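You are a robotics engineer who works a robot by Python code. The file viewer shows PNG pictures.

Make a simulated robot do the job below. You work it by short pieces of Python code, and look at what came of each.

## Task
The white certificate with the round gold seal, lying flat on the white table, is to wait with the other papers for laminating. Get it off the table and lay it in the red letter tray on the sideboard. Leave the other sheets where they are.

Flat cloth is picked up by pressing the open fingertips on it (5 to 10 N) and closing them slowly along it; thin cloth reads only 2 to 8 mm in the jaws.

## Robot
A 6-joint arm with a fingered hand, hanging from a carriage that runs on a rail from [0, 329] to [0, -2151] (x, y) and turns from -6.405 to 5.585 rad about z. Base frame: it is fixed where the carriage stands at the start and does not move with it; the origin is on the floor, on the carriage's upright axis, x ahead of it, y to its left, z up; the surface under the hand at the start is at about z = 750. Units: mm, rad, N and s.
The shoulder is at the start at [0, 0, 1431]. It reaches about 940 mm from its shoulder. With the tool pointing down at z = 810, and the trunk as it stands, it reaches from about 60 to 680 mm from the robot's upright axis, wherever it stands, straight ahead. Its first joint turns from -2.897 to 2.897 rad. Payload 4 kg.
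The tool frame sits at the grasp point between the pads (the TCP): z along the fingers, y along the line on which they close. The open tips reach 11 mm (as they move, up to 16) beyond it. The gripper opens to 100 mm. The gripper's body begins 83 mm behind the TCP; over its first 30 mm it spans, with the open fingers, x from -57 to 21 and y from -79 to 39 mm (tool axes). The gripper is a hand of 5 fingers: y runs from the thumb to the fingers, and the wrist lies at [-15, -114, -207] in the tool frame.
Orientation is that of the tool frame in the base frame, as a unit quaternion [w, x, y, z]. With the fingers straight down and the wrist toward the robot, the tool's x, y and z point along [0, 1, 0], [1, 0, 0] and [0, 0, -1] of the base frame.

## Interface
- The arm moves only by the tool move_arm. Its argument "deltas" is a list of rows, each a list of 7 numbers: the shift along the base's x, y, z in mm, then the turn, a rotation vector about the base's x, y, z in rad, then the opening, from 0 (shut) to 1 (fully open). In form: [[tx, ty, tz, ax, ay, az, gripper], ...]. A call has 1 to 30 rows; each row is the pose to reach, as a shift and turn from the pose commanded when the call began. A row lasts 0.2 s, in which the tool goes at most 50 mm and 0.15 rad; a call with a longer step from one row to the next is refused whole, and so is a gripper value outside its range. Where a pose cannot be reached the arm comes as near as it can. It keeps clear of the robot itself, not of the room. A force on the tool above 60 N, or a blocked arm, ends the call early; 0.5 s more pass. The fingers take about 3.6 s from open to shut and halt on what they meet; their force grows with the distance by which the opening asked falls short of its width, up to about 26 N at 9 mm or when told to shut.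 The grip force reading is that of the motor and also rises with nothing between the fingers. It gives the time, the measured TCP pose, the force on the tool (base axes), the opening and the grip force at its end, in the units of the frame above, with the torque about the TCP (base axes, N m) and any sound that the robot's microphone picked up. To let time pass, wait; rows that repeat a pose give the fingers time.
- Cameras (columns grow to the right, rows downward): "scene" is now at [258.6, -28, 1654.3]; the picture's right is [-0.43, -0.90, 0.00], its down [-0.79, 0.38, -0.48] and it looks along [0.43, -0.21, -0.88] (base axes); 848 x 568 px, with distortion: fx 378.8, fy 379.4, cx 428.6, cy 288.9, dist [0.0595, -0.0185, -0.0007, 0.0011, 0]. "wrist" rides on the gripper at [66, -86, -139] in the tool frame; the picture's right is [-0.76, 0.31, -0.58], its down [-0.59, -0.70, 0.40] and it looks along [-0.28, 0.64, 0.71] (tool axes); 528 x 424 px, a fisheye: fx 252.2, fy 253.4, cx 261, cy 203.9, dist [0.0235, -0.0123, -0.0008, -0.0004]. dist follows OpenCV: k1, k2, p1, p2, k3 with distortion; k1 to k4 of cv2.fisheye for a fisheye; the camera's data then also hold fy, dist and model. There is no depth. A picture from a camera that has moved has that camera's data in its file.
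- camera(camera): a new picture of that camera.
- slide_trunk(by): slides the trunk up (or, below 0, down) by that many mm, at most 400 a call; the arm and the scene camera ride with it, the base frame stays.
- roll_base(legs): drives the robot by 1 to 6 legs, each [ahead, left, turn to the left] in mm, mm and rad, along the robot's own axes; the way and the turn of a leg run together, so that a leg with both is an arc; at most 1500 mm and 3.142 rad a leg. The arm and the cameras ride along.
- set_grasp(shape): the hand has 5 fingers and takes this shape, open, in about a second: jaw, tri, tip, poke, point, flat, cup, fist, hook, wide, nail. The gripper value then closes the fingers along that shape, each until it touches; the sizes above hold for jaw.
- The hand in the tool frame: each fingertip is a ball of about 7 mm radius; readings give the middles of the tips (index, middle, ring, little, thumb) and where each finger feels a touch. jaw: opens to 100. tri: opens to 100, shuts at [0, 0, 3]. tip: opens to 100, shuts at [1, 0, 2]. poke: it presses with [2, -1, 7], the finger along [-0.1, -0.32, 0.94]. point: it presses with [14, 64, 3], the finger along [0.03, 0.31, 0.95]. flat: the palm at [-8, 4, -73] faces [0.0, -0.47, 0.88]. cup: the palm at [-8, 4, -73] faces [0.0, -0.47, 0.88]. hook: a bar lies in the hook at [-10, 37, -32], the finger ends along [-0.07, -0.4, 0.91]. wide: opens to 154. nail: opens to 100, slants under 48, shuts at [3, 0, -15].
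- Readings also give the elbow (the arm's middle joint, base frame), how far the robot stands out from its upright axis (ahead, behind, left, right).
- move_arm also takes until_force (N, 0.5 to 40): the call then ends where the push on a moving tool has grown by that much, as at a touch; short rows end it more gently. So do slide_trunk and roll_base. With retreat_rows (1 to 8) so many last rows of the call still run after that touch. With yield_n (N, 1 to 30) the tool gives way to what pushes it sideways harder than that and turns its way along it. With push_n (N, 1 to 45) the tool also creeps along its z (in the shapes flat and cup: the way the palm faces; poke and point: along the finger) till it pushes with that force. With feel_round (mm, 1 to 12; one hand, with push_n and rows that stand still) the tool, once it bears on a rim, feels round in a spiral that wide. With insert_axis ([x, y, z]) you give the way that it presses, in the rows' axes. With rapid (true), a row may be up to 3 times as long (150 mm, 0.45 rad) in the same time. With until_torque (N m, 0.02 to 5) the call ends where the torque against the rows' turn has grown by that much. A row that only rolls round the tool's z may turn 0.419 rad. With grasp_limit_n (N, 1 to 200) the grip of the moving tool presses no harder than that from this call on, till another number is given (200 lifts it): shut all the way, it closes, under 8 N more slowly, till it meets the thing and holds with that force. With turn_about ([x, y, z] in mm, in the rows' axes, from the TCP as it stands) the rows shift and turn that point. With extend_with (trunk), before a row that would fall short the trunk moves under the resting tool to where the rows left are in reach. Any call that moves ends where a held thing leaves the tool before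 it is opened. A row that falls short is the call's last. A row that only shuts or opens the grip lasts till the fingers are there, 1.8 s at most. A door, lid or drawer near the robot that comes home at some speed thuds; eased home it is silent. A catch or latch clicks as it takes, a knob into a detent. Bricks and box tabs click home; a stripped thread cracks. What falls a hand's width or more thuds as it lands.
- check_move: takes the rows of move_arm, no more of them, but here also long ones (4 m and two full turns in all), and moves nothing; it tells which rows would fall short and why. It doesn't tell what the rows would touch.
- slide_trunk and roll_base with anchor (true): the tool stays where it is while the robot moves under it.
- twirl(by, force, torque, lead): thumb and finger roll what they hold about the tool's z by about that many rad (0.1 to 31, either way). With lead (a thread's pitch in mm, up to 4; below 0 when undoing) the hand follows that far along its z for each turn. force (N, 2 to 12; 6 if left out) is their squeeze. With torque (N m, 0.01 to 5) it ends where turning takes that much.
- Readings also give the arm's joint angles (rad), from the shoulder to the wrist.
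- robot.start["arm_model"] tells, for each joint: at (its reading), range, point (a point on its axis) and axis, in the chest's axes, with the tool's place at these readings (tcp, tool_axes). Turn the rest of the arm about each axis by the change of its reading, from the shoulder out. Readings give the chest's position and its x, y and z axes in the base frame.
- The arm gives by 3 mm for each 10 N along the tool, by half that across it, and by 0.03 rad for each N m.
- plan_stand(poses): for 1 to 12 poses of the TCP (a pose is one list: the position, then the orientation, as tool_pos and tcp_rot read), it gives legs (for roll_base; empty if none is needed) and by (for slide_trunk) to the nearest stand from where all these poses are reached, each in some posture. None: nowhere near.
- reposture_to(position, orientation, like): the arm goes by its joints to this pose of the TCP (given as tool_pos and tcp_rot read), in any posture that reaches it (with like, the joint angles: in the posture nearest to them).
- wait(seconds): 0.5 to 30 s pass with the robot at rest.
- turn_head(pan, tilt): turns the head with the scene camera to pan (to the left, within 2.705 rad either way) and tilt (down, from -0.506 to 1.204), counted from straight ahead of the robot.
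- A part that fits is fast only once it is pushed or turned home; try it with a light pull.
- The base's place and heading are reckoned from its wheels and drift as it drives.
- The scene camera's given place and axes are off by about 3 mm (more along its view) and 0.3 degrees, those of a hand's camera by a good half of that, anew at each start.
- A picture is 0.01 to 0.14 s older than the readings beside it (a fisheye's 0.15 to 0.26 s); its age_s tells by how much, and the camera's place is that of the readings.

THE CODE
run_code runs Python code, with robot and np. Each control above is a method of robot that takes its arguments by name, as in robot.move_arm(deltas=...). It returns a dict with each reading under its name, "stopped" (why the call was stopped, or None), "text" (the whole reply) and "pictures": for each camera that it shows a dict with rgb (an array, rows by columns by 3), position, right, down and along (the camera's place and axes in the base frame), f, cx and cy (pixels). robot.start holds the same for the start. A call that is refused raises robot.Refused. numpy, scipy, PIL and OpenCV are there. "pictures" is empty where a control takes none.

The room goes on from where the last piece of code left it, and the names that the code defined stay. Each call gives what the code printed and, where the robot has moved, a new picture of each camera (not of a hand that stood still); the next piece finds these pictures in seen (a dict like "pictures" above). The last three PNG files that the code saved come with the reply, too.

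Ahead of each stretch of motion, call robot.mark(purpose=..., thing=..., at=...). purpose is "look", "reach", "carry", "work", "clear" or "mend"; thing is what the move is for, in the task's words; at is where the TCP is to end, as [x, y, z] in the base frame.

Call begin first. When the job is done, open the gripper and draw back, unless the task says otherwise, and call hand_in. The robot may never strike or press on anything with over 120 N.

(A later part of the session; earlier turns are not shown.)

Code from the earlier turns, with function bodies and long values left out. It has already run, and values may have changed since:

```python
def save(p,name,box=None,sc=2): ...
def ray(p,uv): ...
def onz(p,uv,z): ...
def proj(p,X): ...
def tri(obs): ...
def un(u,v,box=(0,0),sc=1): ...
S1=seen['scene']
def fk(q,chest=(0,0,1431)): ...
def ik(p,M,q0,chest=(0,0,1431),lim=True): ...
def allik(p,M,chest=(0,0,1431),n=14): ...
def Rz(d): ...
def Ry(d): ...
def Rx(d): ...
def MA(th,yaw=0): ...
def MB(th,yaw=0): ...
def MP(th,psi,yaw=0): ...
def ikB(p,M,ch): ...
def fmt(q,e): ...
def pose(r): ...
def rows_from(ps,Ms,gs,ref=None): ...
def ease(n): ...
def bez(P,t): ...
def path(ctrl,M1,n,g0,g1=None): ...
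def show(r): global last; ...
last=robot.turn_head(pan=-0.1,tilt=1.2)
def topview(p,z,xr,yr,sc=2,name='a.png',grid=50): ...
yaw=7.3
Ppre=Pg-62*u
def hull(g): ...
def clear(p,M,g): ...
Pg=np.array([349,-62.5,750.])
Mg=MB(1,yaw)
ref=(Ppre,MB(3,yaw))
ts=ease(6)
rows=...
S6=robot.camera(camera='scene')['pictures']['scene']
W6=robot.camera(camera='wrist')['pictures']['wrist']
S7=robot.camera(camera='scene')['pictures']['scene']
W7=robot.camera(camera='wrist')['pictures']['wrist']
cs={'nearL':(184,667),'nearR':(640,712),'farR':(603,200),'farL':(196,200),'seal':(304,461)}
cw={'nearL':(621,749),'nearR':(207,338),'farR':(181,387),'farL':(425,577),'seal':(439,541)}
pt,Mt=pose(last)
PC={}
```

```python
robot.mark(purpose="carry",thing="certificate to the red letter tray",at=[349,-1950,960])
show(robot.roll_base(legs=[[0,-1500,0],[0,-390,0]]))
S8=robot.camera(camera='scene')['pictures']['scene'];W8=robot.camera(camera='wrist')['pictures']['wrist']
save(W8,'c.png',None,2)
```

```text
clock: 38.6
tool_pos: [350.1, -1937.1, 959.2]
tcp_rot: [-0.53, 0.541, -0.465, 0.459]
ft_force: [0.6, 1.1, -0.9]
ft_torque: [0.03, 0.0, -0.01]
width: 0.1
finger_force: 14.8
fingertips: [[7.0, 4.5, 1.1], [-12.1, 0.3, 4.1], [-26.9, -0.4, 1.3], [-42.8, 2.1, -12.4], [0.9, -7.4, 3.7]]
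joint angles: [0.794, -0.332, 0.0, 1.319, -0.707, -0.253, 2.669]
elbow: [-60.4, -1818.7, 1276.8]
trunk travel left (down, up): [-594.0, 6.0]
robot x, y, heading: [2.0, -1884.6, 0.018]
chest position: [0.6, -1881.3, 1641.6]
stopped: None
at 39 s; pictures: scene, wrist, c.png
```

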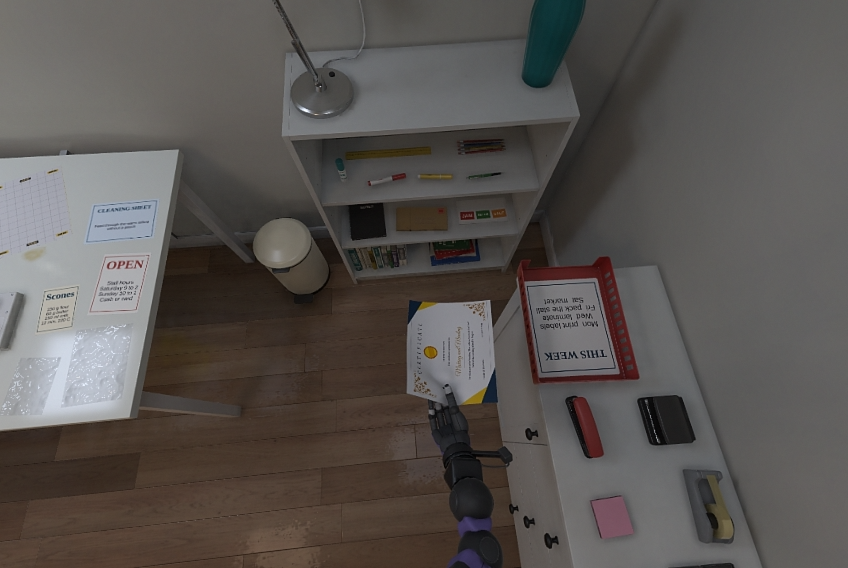

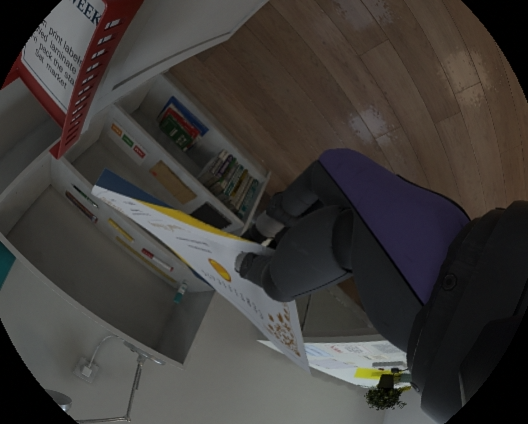

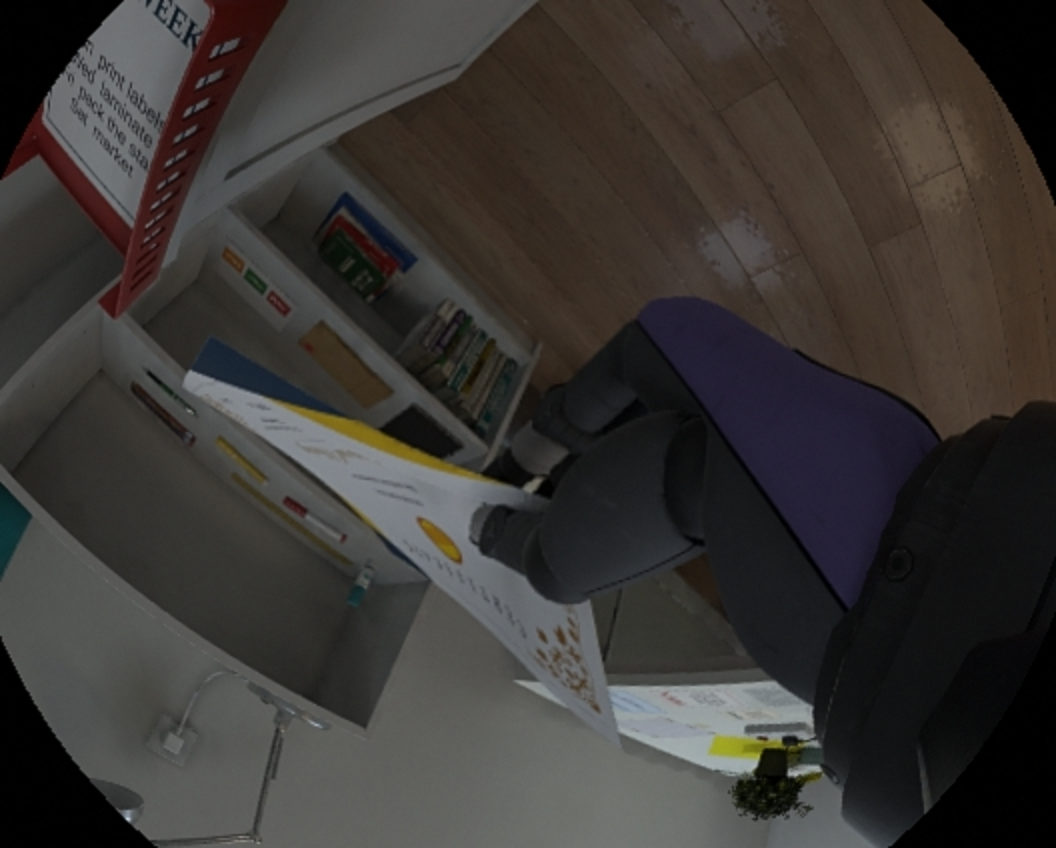

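```python
save(S8,'a.png',(500,245,660,395),8);save(W8,'b.png',(0,0,160,170),7);save(S8,'c.png',(520,360,720,480),6)
print({a:b for a,b in S8.items() if a!='rgb'});print({a:b for a,b in W8.items() if a!='rgb'})
print({a:b for a,b in S7.items() if a!='rgb'})
```

```text
{'position': array([  255.4, -1881.9,  1856.3]), 'right': array([-0.082, -0.997,  0.   ]), 'down': array([-0.93 ,  0.076, -0.361]), 'along': array([ 0.359, -0.029, -0.933]), 'f': 378.8, 'cx': 428.6, 'cy': 288.9, 'fy': 379.4, 'dist': array([ 0.059, -0.018, -0.001,  0.001,  0.   ]), 'model': 'radial', 'age_s': 0.036}
{'position': array([  222.2, -2021.4,  1048.1]), 'right': array([-0.685,  0.663, -0.301]), 'down': array([0.318, 0.645, 0.695]), 'along': array([ 0.655,  0.381, -0.653]), 'f': 252.2, 'cx': 261.0, 'cy': 203.9, 'fy': 253.4, 'dist': array([ 0.024, -0.012, -0.001, -0.   ]), 'model': 'fisheye', 'age_s': 0.2}
{'position': array([ 255.5,   -5.4, 1856.3]), 'right': array([-0.098, -0.995,  0.   ]), 'down': array([-0.928,  0.091, -0.361]), 'along': array([ 0.359, -0.035, -0.933]), 'f': 378.8, 'cx': 428.6, 'cy': 288.9, 'fy': 379.4, 'dist': array([ 0.059, -0.018, -0.001,  0.001,  0.   ]), 'model': 'radial', 'age_s': 0.051}
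at 39 s; pictures: a.png, b.png, c.png
```

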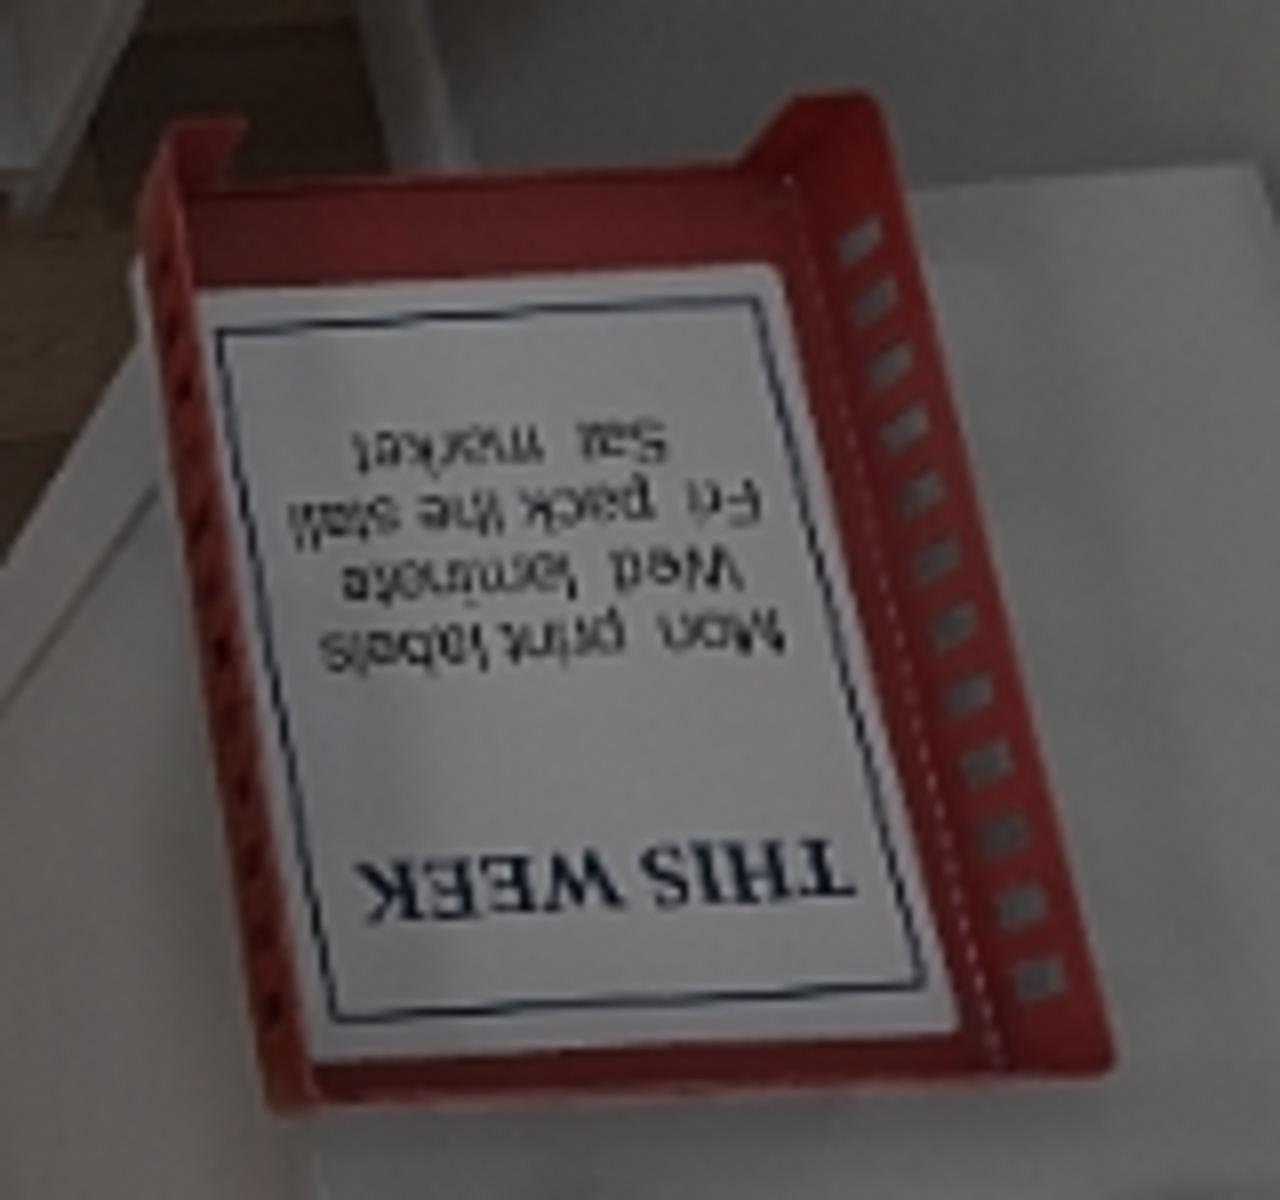

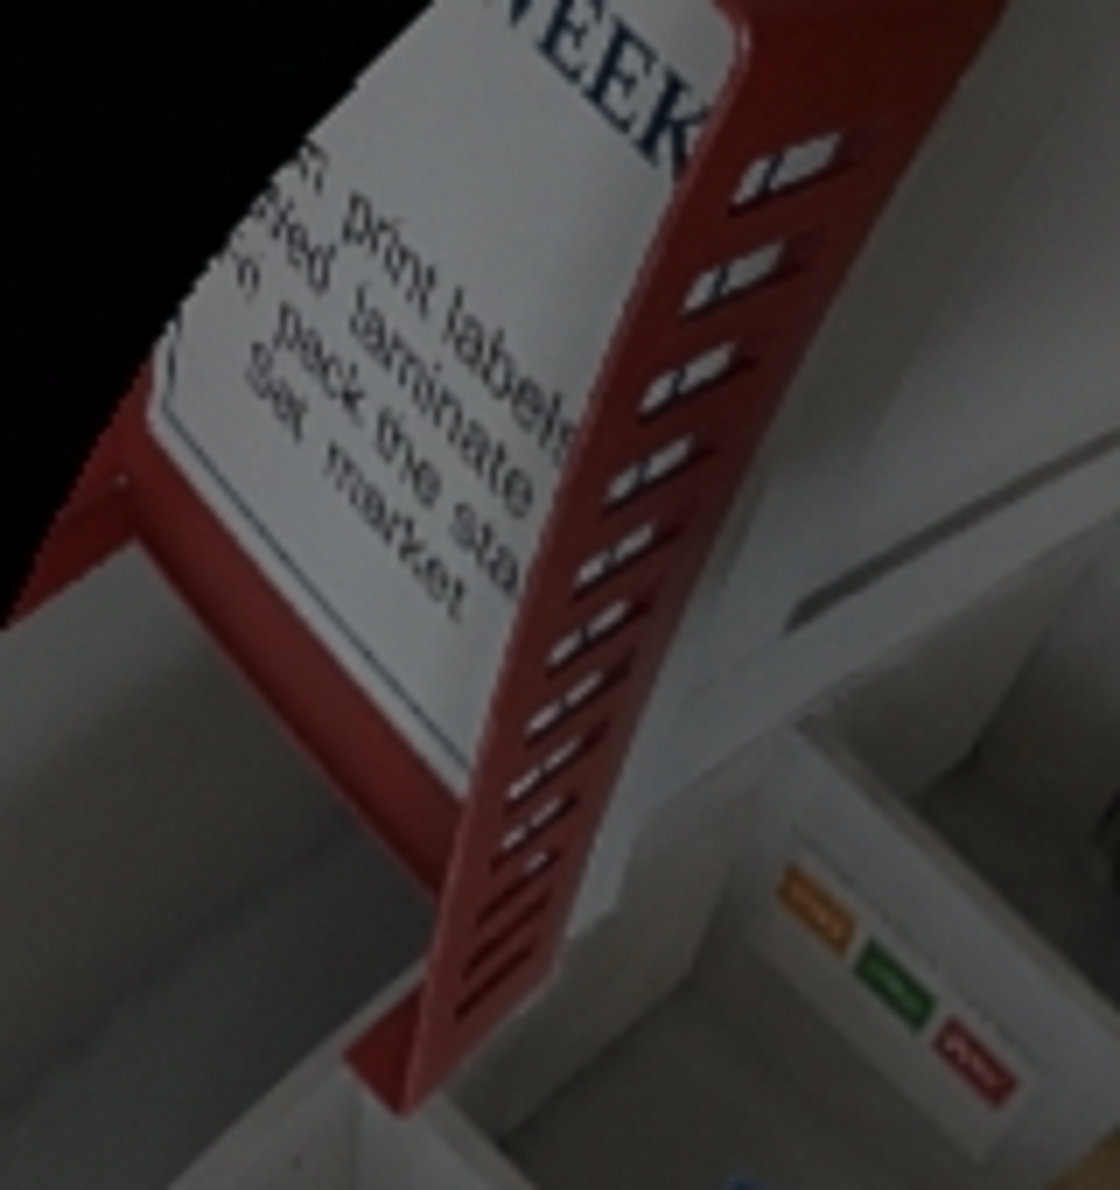

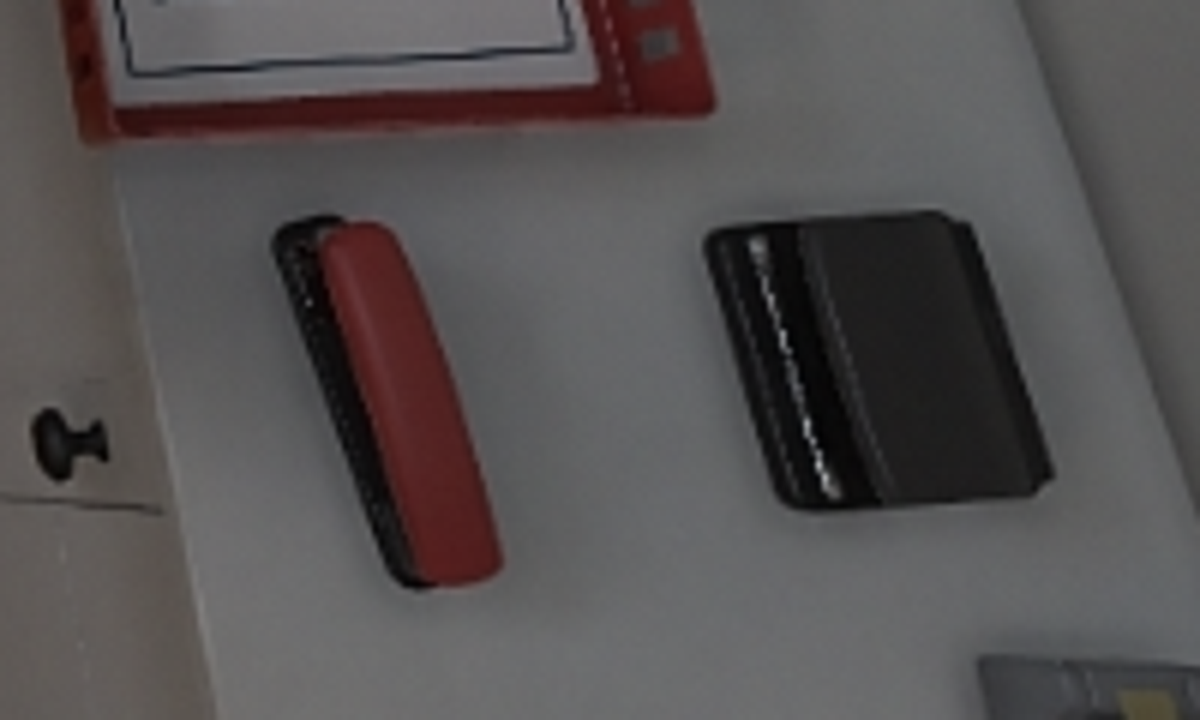

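```python
A=lambda u,v:(S8,un(u,v,(500,245),8));B=lambda u,v:(W8,un(u,v,(0,0),7));C=lambda u,v:(S1,un(u,v,(270,160),10))
for k,o in {'rim farL':[A(172,120),B(402,1118),C(183,450)],'rim farR':[A(876,90),C(262,298)],'rim nearR':[A(1116,1077),C(836,281)],'rim nearL':[A(310,1110),B(748,25),C(812,441)],
  'tabL':[A(249,119),B(343,1056)],'sheet farR':[A(778,264),B(146,422),C(347,401)],'border farR':[A(757,299),B(164,405)],'sheet nearR':[A(960,1030),C(810,386)],'t of market':[A(356,450),B(456,605)],'lip R':[A(738,163),B(134,541)],
  'bottom farL':[A(137,215),B(552,972),C(212,558)],'bottom nearL':[A(268,1113),C(818,537)]}.items():
    print(k,tri(o), tri(o[:2]) if len(o)==3 else '')
for z in (785,795,805):
    P=[onz(*A(*a),z) for a in [(778,264),(960,1030),(757,299),(924,985),(338,1021),(219,332)]]
    print(z,np.round(P),np.linalg.norm(P[0]-P[1]))
for z in (845,855):
    print(z,np.round([onz(*A(*a),z) for a in [(172,120),(876,90),(1116,1077),(310,1110)]]))
D=lambda u,v:(S8,un(u,v,(520,360),6))
print('stapler top',tri([D(360,226),C(895,378)]),'punch top',tri([D(940,213),C(912,250)]))
```

```text
rim farL (array([  707.617, -2189.704,   865.686]), [4.2, 4.0, 5.0]) (array([  706.008, -2189.425,   863.273]), [3.1, 3.1])
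rim farR (array([  701.205, -2436.287,   865.735]), [4.9, 4.9]) 
rim nearR (array([  355.534, -2419.091,   870.817]), [5.3, 5.3]) 
rim nearL (array([  361.372, -2171.941,   866.287]), [3.6, 3.5, 5.2]) (array([  357.178, -2169.79 ,   869.901]), [1.8, 1.8])
tabL (array([  703.569, -2215.91 ,   864.387]), [2.5, 2.5]) 
sheet farR (array([  659.577, -2422.236,   803.29 ]), [5.0, 5.1, 6.5]) (array([  653.71 , -2419.21 ,   805.056]), [3.3, 3.3])
border farR (array([  640.497, -2408.957,   804.448]), [3.8, 3.8]) 
sheet nearR (array([  379.118, -2405.9  ,   809.884]), [4.3, 4.3]) 
t of market (array([  594.265, -2251.406,   805.526]), [3.6, 3.6]) 
lip R (array([  692.599, -2410.007,   812.905]), [2.8, 2.8]) 
bottom farL (array([  702.176, -2190.172,   801.514]), [6.5, 4.3, 7.4]) (array([  695.336, -2188.51 ,   802.921]), [3.4, 3.4])
bottom nearL (array([  367.286, -2171.694,   809.629]), [2.6, 2.6]) 
785 [[  663. -2427.   785.]
 [  378. -2418.   785.]
 [  650. -2416.   785.]
 [  394. -2410.   785.]
 [  396. -2208.   785.]
 [  653. -2213.   785.]] 285.71783261351067
795 [[  659. -2422.   795.]
 [  376. -2413.   795.]
 [  646. -2411.   795.]
 [  392. -2405.   795.]
 [  395. -2205.   795.]
 [  649. -2210.   795.]] 283.0508128000736
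805 [[  656. -2416.   805.]
 [  375. -2408.   805.]
 [  642. -2406.   805.]
 [  391. -2401.   805.]
 [  393. -2202.   805.]
 [  646. -2207.   805.]] 280.38379298663654
845 [[  715. -2192.   845.]
 [  705. -2447.   845.]
 [  353. -2433.   845.]
 [  361. -2176.   845.]]
855 [[  710. -2189.   855.]
 [  701. -2442.   855.]
 [  352. -2428.   855.]
 [  360. -2173.   855.]]
stapler top (array([  320.036, -2264.275,   866.613]), [2.2, 2.2]) punch top (array([  312.16 , -2503.955,   859.309]), [5.1, 5.1])
at 39 s; pictures: none, as the robot has not moved
```

```python
E=lambda u,v:(S7,un(u,v,(370,260),5));F=lambda u,v:(W7,un(u,v,(0,0),2))
# outline of the hand's back in the wrist picture, cut with planes tool-x = const
for uv in [(478,480),(515,440),(548,390),(600,345),(640,310),(690,297),(750,325),(800,350),(880,390),(938,435),(1040,403)]:
    o,d=ray(*F(*uv));o=Mt.T@(o-pt);d=Mt.T@d
    print(uv,[(o+d*(x-o[0])/d[0]).round() for x in (12,0,-11)])
ty=-2.4;psi=14
for h in (1641,1560,1530,1500):
    print(h,' | '.join(fmt(*ikB((x,-2300,z),MP(th,psi,ty),np.array((1,-2145,h)))) for x,z,th in [(435,985,12),(435,985-1641+h,12),(440,878,30),(443,860,45),(443,850,52),(410,900,52),(370,980,45)]))
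    print('     J6',[round(ikB((x,-2300,z),MP(th,psi,ty),np.array((1,-2145,h)))[0][5],2) for x,z,th in [(440,878,30),(443,860,45),(443,850,52),(410,900,52),(370,980,45)]])
```

```text
(478, 480) [array([12.,  6.,  8.]), array([ 0., 27., 41.]), array([-11.,  46.,  71.])]
(515, 440) [array([ 12.,  18., -10.]), array([ 0., 41., 20.]), array([-11.,  62.,  46.])]
(548, 390) [array([ 12.,  37., -20.]), array([ 0., 64.,  7.]), array([-11.,  89.,  32.])]
(600, 345) [array([ 12.,  43., -45.]), array([  0.,  71., -24.]), array([-11.,  98.,  -5.])]
(640, 310) [array([ 12.,  47., -63.]), array([  0.,  77., -46.]), array([-11., 104., -30.])]
(690, 297) [array([ 12.,  34., -85.]), array([  0.,  60., -73.]), array([-11.,  85., -61.])]
(750, 325) [array([  12.,    4., -104.]), array([  0.,  24., -96.]), array([-11.,  43., -89.])]
(800, 350) [array([  12.,  -12., -115.]), array([   0.,    4., -109.]), array([ -11.,   20., -104.])]
(880, 390) [array([  12.,  -30., -127.]), array([   0.,  -17., -125.]), array([ -11.,   -6., -122.])]
(938, 435) [array([  12.,  -42., -134.]), array([   0.,  -32., -132.]), array([ -11.,  -23., -131.])]
(1040, 403) [array([  12.,  -44., -148.]), array([   0.,  -35., -150.]), array([ -11.,  -27., -151.])]
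1641  1.26 -0.81  2.87 |  1.26 -0.81  2.87 |  0.74 -0.50  2.74 |  0.37 -0.33  2.74 |    --fail--      |  0.87 -0.50  2.93 |  1.34 -1.21  3.46
     J6 [np.float64(-0.69), np.float64(-0.8), np.float64(-0.82), np.float64(-1.21), np.float64(-1.33)]
1560  1.58 -1.05  3.17 |  1.26 -0.81  2.87 |  1.20 -0.73  3.01 |  1.02 -0.67  3.08 |  0.87 -0.60  3.07 |  1.11 -1.21  3.58 |  1.41 -2.18  4.48
     J6 [np.float64(-0.98), np.float64(-1.2), np.float64(-1.26), np.float64(-1.4), np.float64(-1.29)]
1530  1.67 -1.18  3.31 |  1.26 -0.81  2.87 |  1.32 -0.87  3.14 |  1.12 -0.88  3.27 |  0.98 -0.84  3.28 |  1.10 -1.58  3.95 |  1.49 -2.44  4.79
     J6 [np.float64(-1.05), np.float64(-1.27), np.float64(-1.34), np.float64(-1.41), np.float64(-1.21)]
1500  1.76 -1.32  3.48 |  1.26 -0.81  2.87 |  1.41 -1.04  3.31 |  1.18 -1.15  3.53 |  1.02 -1.15  3.57 |  1.09 -1.93  4.32 |    --fail--     
     J6 [np.float64(-1.11), np.float64(-1.32), np.float64(-1.39), np.float64(-1.4), np.float64(-1.1)]
at 39 s; pictures: none, as the robot has not moved
```

```python
robot.mark(purpose="carry",thing="certificate to the red letter tray",at=[435,-2299,970])
show(robot.roll_base(legs=[[0,-255,0]]))
rows=path([(390,-2260,975),(435,-2299,972)],MP(6,psi,ty),7,0)
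c=robot.check_move(deltas=rows)['text'];print(c)
if last['stopped'] is None and c.startswith('every row'):
    show(robot.move_arm(deltas=rows))
S9=robot.camera(camera='scene')['pictures']['scene'];W9=robot.camera(camera='wrist')['pictures']['wrist']
save(S9,'a.png',(400,220,600,440),5);save(W9,'c.png',None,3)
```

```text
clock: 40.6
tool_pos: [348.8, -2189.6, 959.2]
tcp_rot: [-0.53, 0.541, -0.465, 0.459]
ft_force: [0.3, 0.4, -0.2]
ft_torque: [-0.01, 0.01, -0.03]
width: 0.1
finger_force: 15.0
fingertips: [[7.0, 4.5, 1.1], [-12.1, 0.3, 4.1], [-26.9, -0.4, 1.3], [-42.8, 2.1, -12.4], [0.9, -7.4, 3.7]]
joint angles: [0.794, -0.332, 0.0, 1.319, -0.707, -0.253, 2.667]
elbow: [-62.2, -2073.4, 1275.9]
trunk travel left (down, up): [-594.0, 6.0]
robot x, y, heading: [-1.5, -2133.0, 0.016]
chest position: [-0.2, -2134.3, 1640.8]
stopped: None

every row is in reach
fingertips at the last pose, as now bent (base frame): [[437.0, -2306.0, 968.0], [436.0, -2287.0, 971.0], [431.0, -2273.0, 973.0], [414.0, -2260.0, 973.0], [440.0, -2300.0, 980.0]]
clock: 42.4
tool_pos: [434.5, -2301.5, 972.0]
tcp_rot: [-0.525, 0.57, -0.474, 0.418]
ft_force: [-0.7, 0.9, -0.7]
ft_torque: [-0.01, 0.02, -0.03]
width: 0.1
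finger_force: 15.0
fingertips: [[7.0, 4.5, 1.1], [-12.1, 0.3, 4.1], [-26.9, -0.4, 1.3], [-42.8, 2.1, -12.4], [0.9, -7.4, 3.7]]
joint angles: [0.873, 0.028, 0.0, 1.094, -0.82, -0.478, 2.726]
elbow: [31.4, -2172.3, 1273.6]
joints allow a turn about the tool's z of: [0.349, -1.571]
trunk travel left (down, up): [-594.0, 6.0]
robot x, y, heading: [-0.8, -2136.2, 0.014]
chest position: [-0.0, -2134.3, 1640.7]
stopped: None
at 42 s; pictures: scene, wrist, a.png, c.png
```

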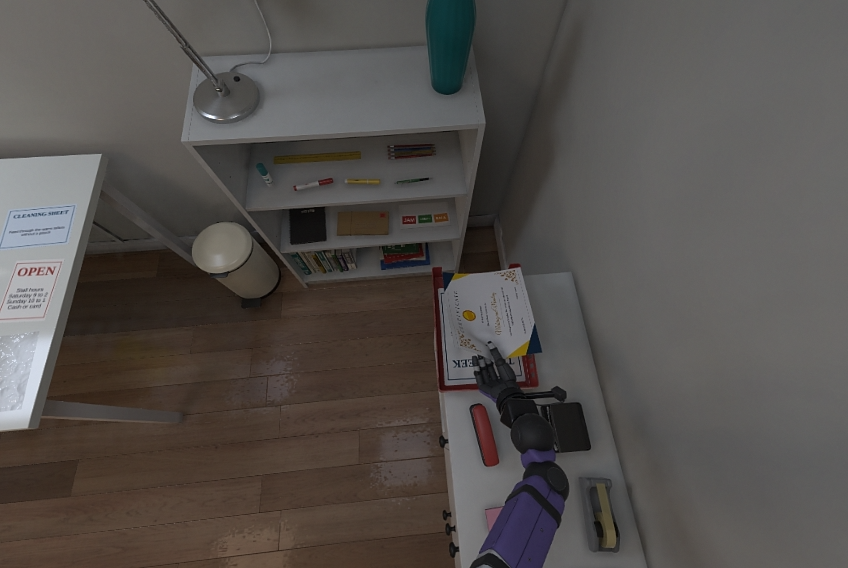

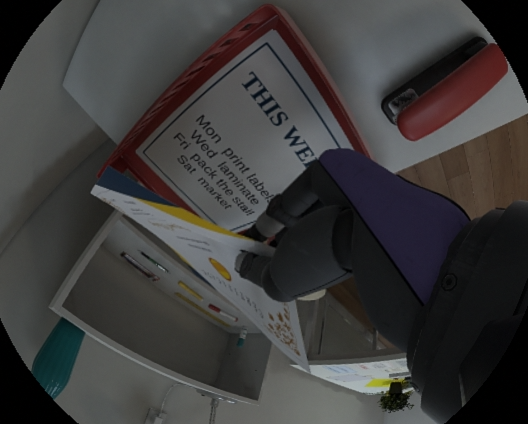

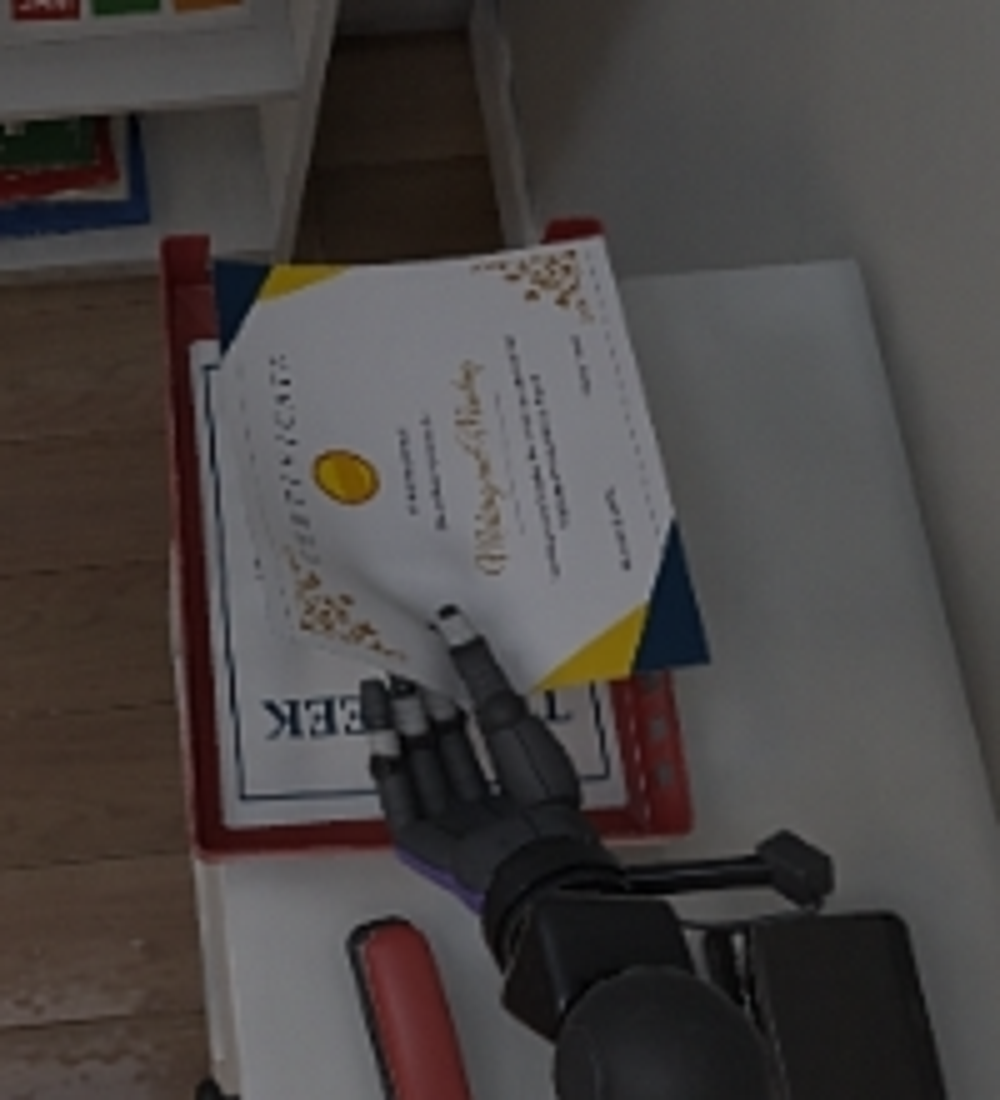

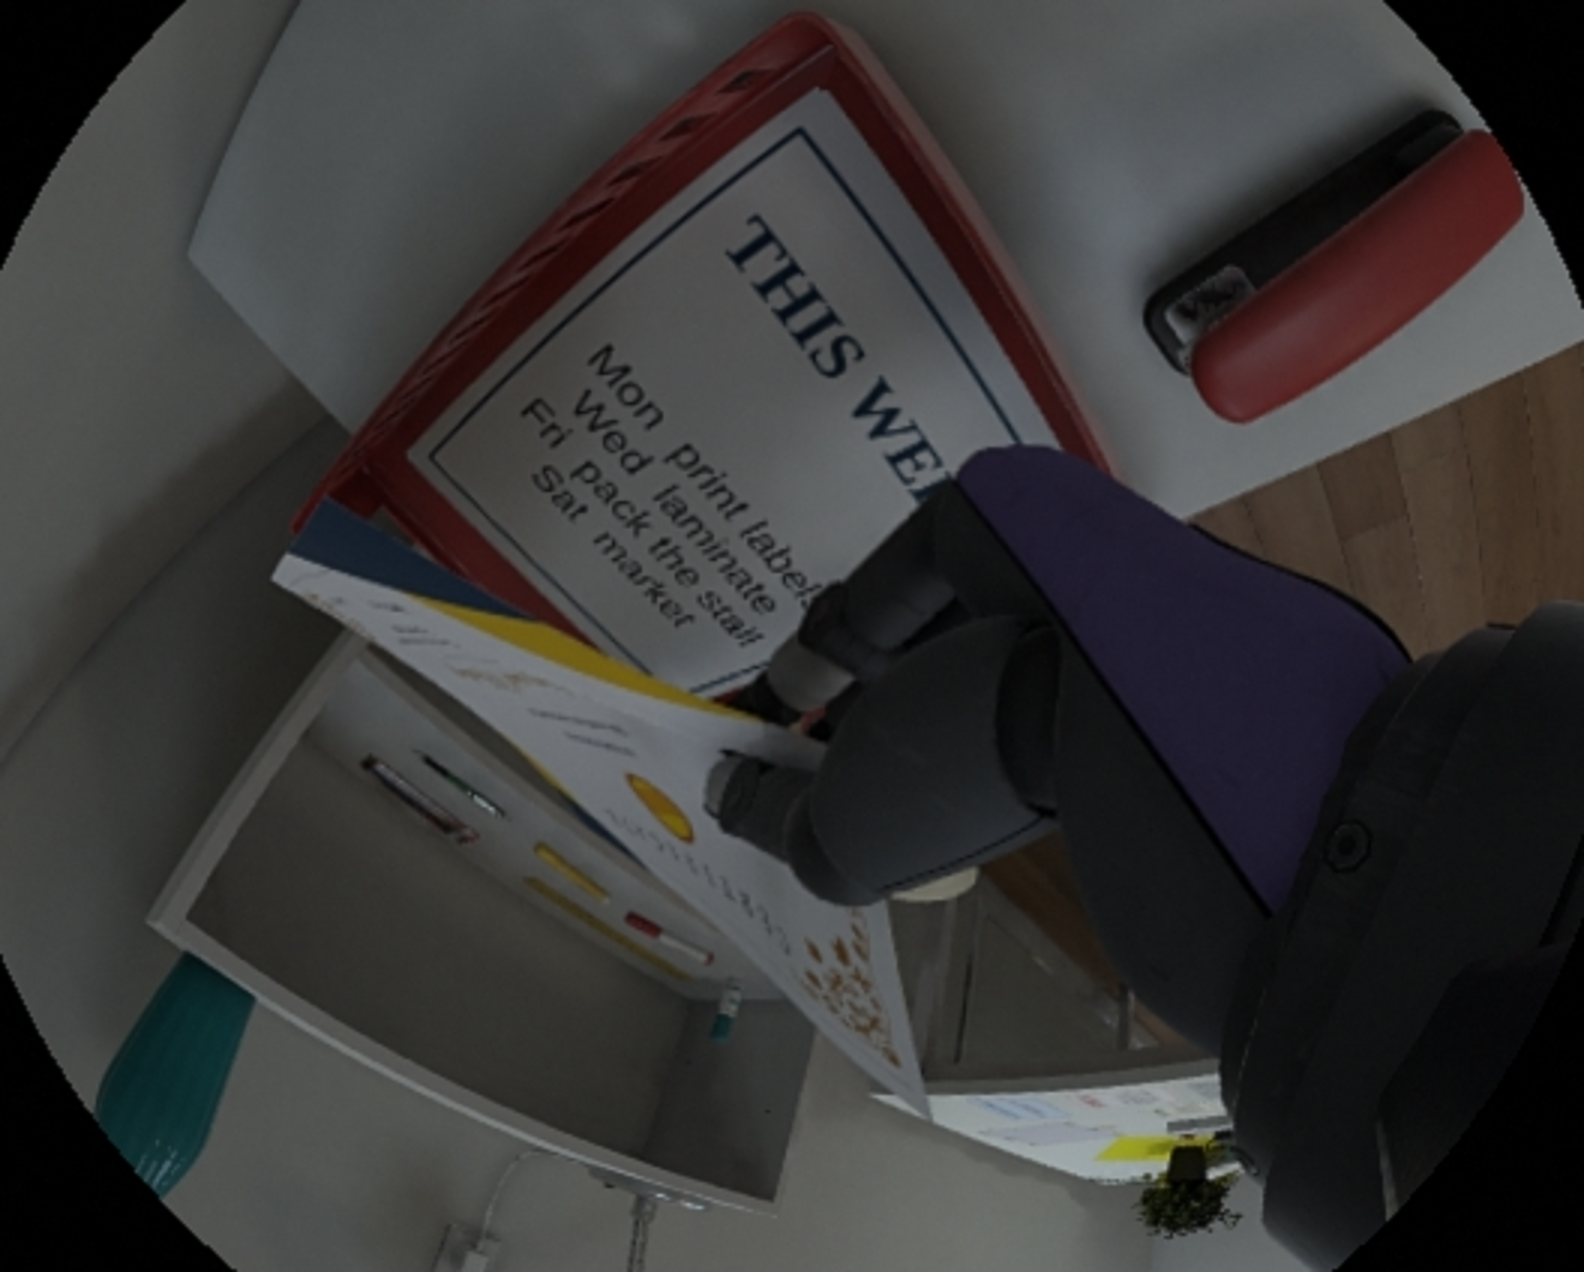

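```python
G=lambda u,v:(S9,un(u,v,(400,220),5));H=lambda u,v:(W9,un(u,v,(0,0),3))
for k,o in {'border nearR':[G(608,776),H(800,129)],'sheet nearR':[G(627,805),H(822,88)],'rim nearR':[G(693,833),H(812,12)],'rim farR':[G(603,218),H(290,528)],'board corner':[G(856,259),H(188,255)],
 'cert farR':[G(604,237),H(272,579)],'cert nearR':[G(710,662),H(328,497)],'cert nearL':[G(290,645),H(931,1121)],'seal':[G(346,477),H(659,807)],'stapler':[G(385,922),H(1205,395)]}.items(): print(k,tri(o))
print('rim',np.round([onz(*G(*a),866) for a in [(161,238),(603,218),(693,833),(197,864)]]))
print('sheet',np.round([onz(*G(*a),805) for a in [(190,342),(224,828),(627,805)]]),np.round([onz(*H(*a),805) for a in [(406,455),(822,88)]]))
for z in (885,900,915): print('cert far',np.round([onz(*G(*a),z) for a in [(213,262),(604,237)]]))
print('back wall top, wrist',np.round([onz(*H(*a),866) for a in [(850,42),(1000,258),(1120,470)]]))
```

```text
border nearR (array([  392.069, -2403.46 ,   791.452]), [0.1, 0.1])
sheet nearR (array([  375.605, -2410.25 ,   794.441]), [0.2, 0.2])
rim nearR (array([  351.885, -2424.518,   858.088]), [0.1, 0.1])
rim farR (array([  696.941, -2439.581,   859.129]), [1.3, 1.3])
board corner (array([  685.155, -2607.595,   793.075]), [2.3, 2.3])
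cert farR (array([  666.01 , -2424.834,   903.281]), [1.3, 1.3])
cert nearR (array([  409.598, -2402.922,  1012.552]), [1.2, 1.2])
cert nearL (array([  429.267, -2215.25 ,  1033.093]), [1.8, 1.8])
seal (array([  530.889, -2262.049,   939.749]), [1.5, 1.5])
stapler (array([  320.324, -2264.866,   842.363]), [1.8, 1.8])
rim [[  703. -2183.   866.]
 [  694. -2436.   866.]
 [  351. -2422.   866.]
 [  356. -2171.   866.]]
sheet [[  661. -2197.   805.]
 [  379. -2189.   805.]
 [  374. -2407.   805.]] [[  651. -2420.   805.]
 [  374. -2410.   805.]]
cert far [[  677. -2210.   885.]
 [  674. -2429.   885.]]
cert far [[  670. -2208.   900.]
 [  667. -2424.   900.]]
cert far [[  664. -2207.   915.]
 [  661. -2420.   915.]]
back wall top, wrist [[  348. -2411.   866.]
 [  351. -2343.   866.]
 [  353. -2267.   866.]]
at 42 s; pictures: none, as the robot has not moved
```

```python
ty=-1.8
for h in (1641,1610):
    print(h,' | '.join(fmt(*ikB((x,-2297,z),MP(th,psi,ty),np.array((0,-2134.3,h)))) for x,z,th in [(437,905,22),(440,878,32),(441,865,42),(442,858,47),(415,890,45)]))
rows=path([(436,-2297,950),(437,-2297,903)],MP(23,psi,ty),8,0)
c=robot.check_move(deltas=rows)['text'];print(c)
robot.mark(purpose="carry",thing="certificate into the red letter tray",at=[441,-2297,863])
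if c.startswith('every row'): show(robot.move_arm(deltas=rows))
S10=robot.camera(camera='scene')['pictures']['scene'];W10=robot.camera(camera='wrist')['pictures']['wrist']
save(S10,'a.png',(400,220,600,440),5);save(W10,'c.png',None,3)
```

```text
1641  0.88 -0.61  2.72 |  0.70 -0.49  2.73 |  0.49 -0.38  2.73 |    --fail--      |  0.85 -0.48  2.84
1610  1.06 -0.69  2.82 |  0.93 -0.57  2.83 |  0.79 -0.48  2.85 |  0.67 -0.42  2.83 |  1.01 -0.62  2.97
every row is in reach
fingertips at the last pose, as now bent (base frame): [[438.0, -2302.0, 898.0], [439.0, -2283.0, 902.0], [433.0, -2269.0, 905.0], [417.0, -2256.0, 910.0], [444.0, -2295.0, 909.0]]
clock: 45.0
tool_pos: [437.9, -2295.1, 903.7]
tcp_rot: [-0.453, 0.624, -0.55, 0.321]
ft_force: [-0.1, 0.3, 0.2]
ft_torque: [0.0, 0.01, -0.02]
width: 0.1
finger_force: 14.5
fingertips: [[7.0, 4.5, 1.1], [-12.1, 0.3, 4.1], [-26.9, -0.4, 1.3], [-42.8, 2.1, -12.4], [0.9, -7.4, 3.7]]
joint angles: [0.719, 0.162, 0.0, 0.876, -0.6, -0.658, 2.737]
elbow: [72.4, -2195.7, 1279.9]
joints allow a turn about the tool's z of: [0.349, -1.396]
trunk travel left (down, up): [-594.0, 6.0]
robot x, y, heading: [-0.8, -2136.2, 0.014]
chest position: [-0.0, -2134.3, 1640.7]
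stopped: None
at 45 s; pictures: scene, wrist, a.png, c.png
```

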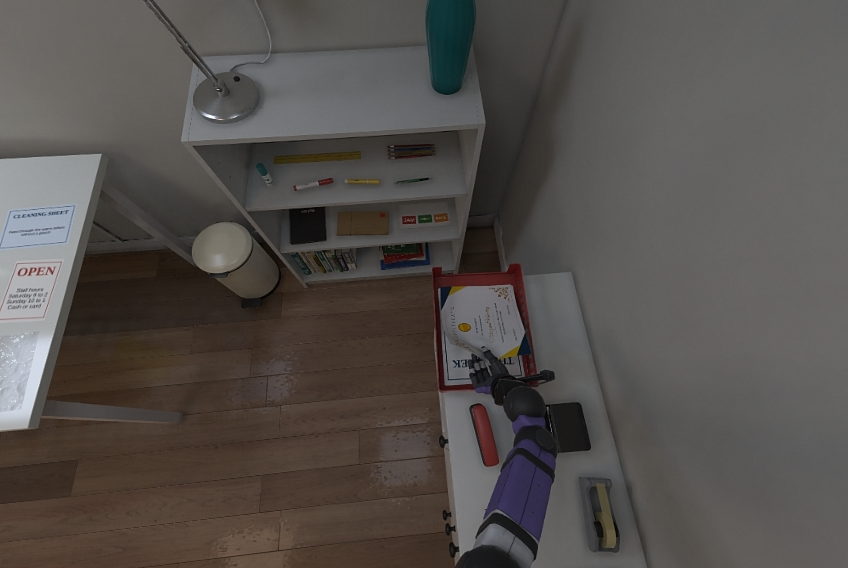

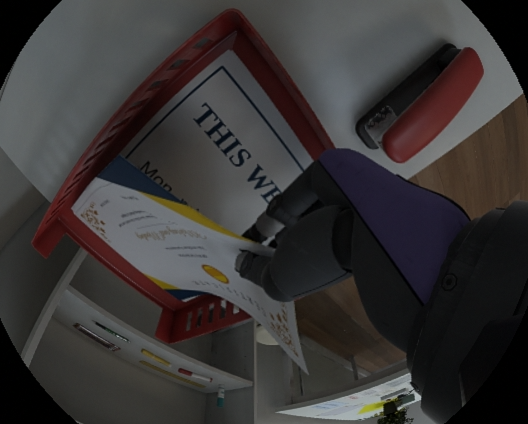

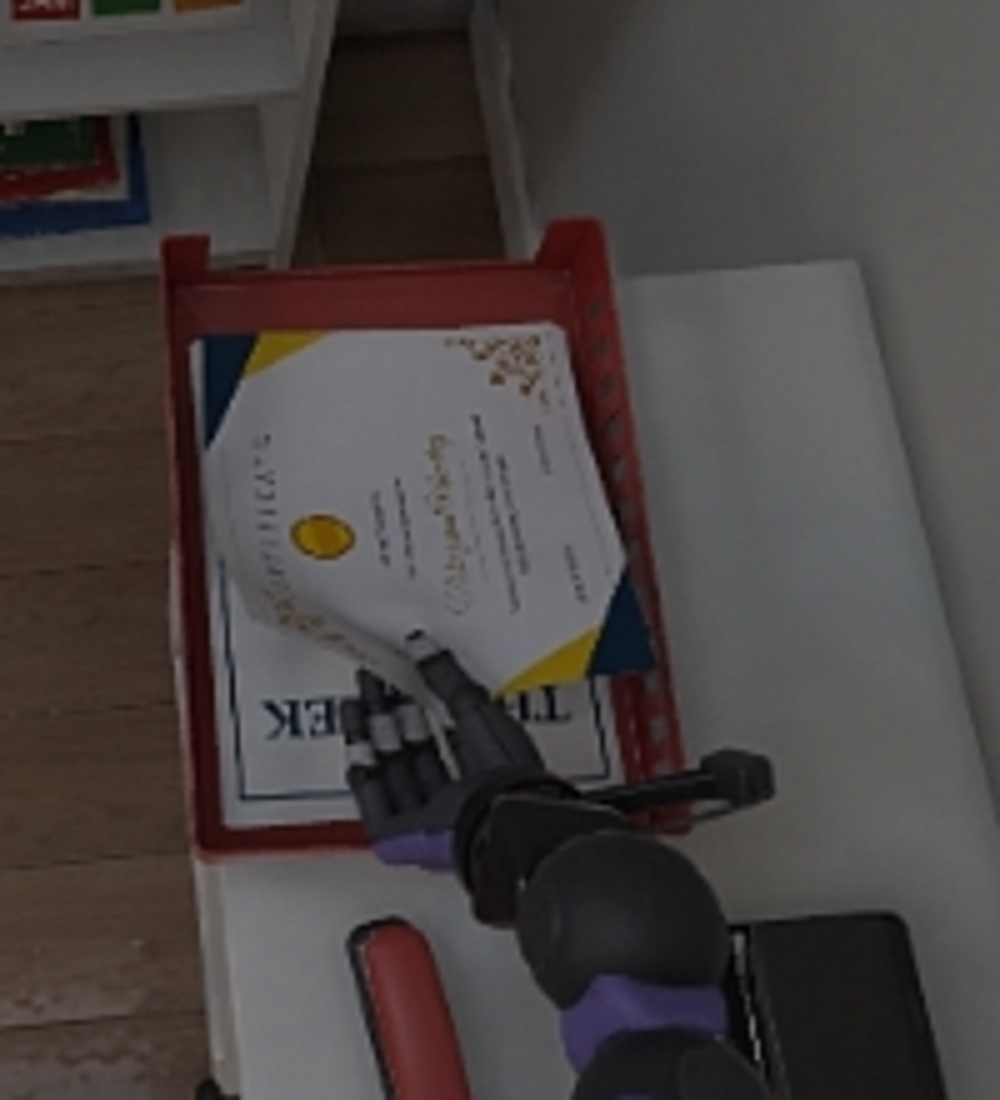

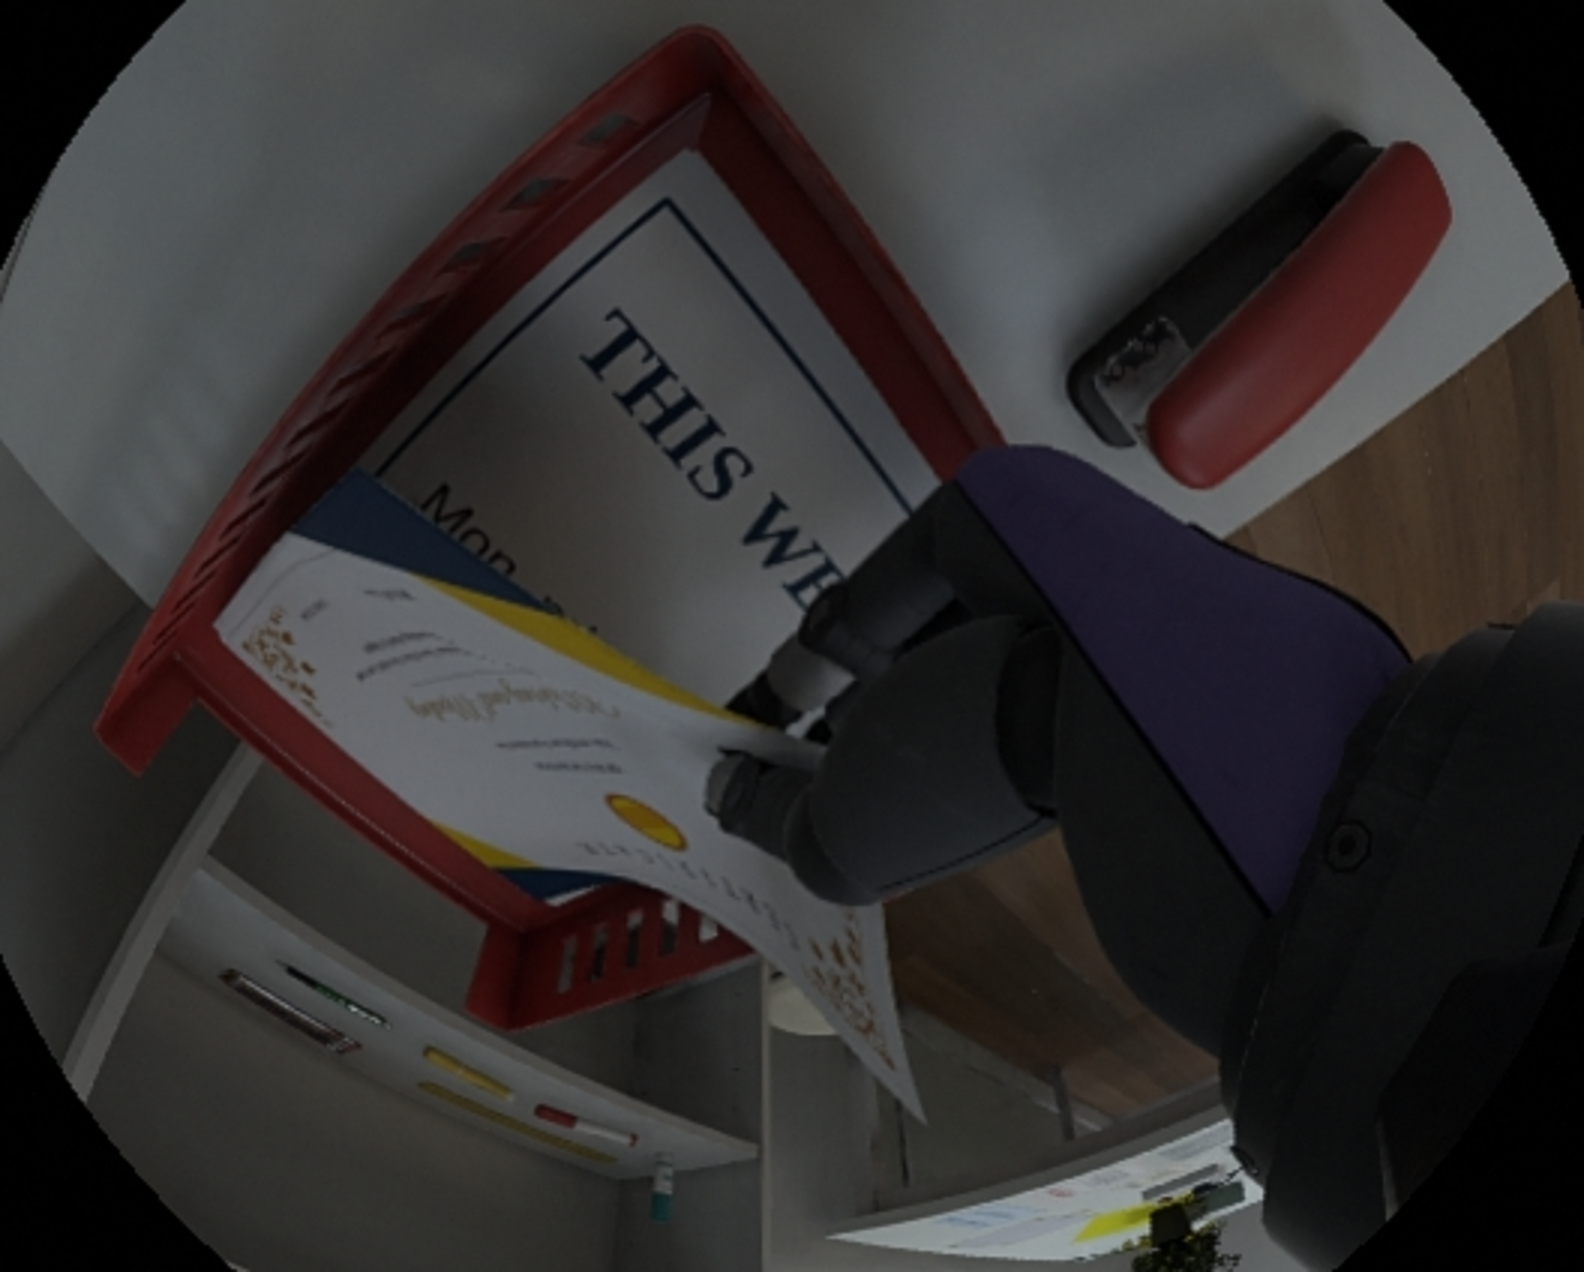

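```python
Pa=np.array([437,-2297,903.]);Pb=np.array([442,-2298,866.]);ts=ease(7)
rows=rows_from([Pa+(Pb-Pa)*t for t in ts],[MP(23+17*t,psi,ty) for t in ts],[0]*7,(Pa,MP(23,psi,ty)))
c=robot.check_move(deltas=rows)['text'];print(c)
if c.startswith('every row'):
    show(robot.move_arm(deltas=rows,until_force=4))
    S11=robot.camera(camera='scene')['pictures']['scene'];save(S11,'b.png',(400,220,600,440),5)
    if last['stopped'] is None:
        robot.mark(purpose="clear",thing="certificate",at=Pb.tolist())
        show(robot.move_arm(deltas=[[0,0,0,0,0,0,0.38]]))
S12=robot.camera(camera='scene')['pictures']['scene'];W12=robot.camera(camera='wrist')['pictures']['wrist']
save(S12,'a.png',(400,220,600,440),5);save(W12,'c.png',None,3)
```

```text
every row is in reach
fingertips at the last pose, as now bent (base frame): [[442.0, -2303.0, 861.0], [443.0, -2284.0, 865.0], [439.0, -2270.0, 870.0], [425.0, -2257.0, 879.0], [451.0, -2296.0, 870.0]]
clock: 47.4
tool_pos: [441.4, -2296.0, 865.9]
tcp_rot: [-0.372, 0.661, -0.612, 0.223]
ft_force: [-0.2, -0.4, -0.2]
ft_torque: [0.01, -0.02, 0.0]
width: 0.1
finger_force: 14.7
fingertips: [[7.0, 4.5, 1.1], [-11.4, -0.4, 4.3], [-26.9, -0.4, 1.3], [-42.8, 2.1, -12.4], [0.7, -8.0, 3.0]]
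joint angles: [0.59, 0.391, 0.0, 0.515, -0.4, -0.785, 2.735]
elbow: [148.8, -2228.9, 1314.5]
joints allow a turn about the tool's z of: [0.0, -1.571]
trunk travel left (down, up): [-594.0, 6.0]
robot x, y, heading: [-0.8, -2136.2, 0.014]
chest position: [-0.0, -2134.3, 1640.7]
stopped: None

clock: 48.7
tool_pos: [441.8, -2296.1, 866.0]
tcp_rot: [-0.372, 0.661, -0.612, 0.224]
ft_force: [0.3, 0.7, 0.0]
mean force: [-0.03, -0.08, -0.14]
ft_torque: [-0.01, 0.0, -0.03]
width: 35.5
finger_force: 0.1
fingertips: [[5.4, 26.8, 4.2], [-10.8, 27.0, 4.1], [-28.4, 26.6, -0.6], [-42.4, 28.0, -12.1], [0.1, -26.9, 3.1]]
joint angles: [0.588, 0.393, 0.0, 0.513, -0.4, -0.785, 2.735]
elbow: [146.1, -2232.5, 1315.0]
joints allow a turn about the tool's z of: [0.0, -1.571]
trunk travel left (down, up): [-594.0, 6.0]
robot x, y, heading: [-0.8, -2136.2, 0.014]
chest position: [-0.0, -2134.4, 1640.7]
stopped: None
at 49 s; pictures: scene, wrist, b.png, a.png, c.png
```

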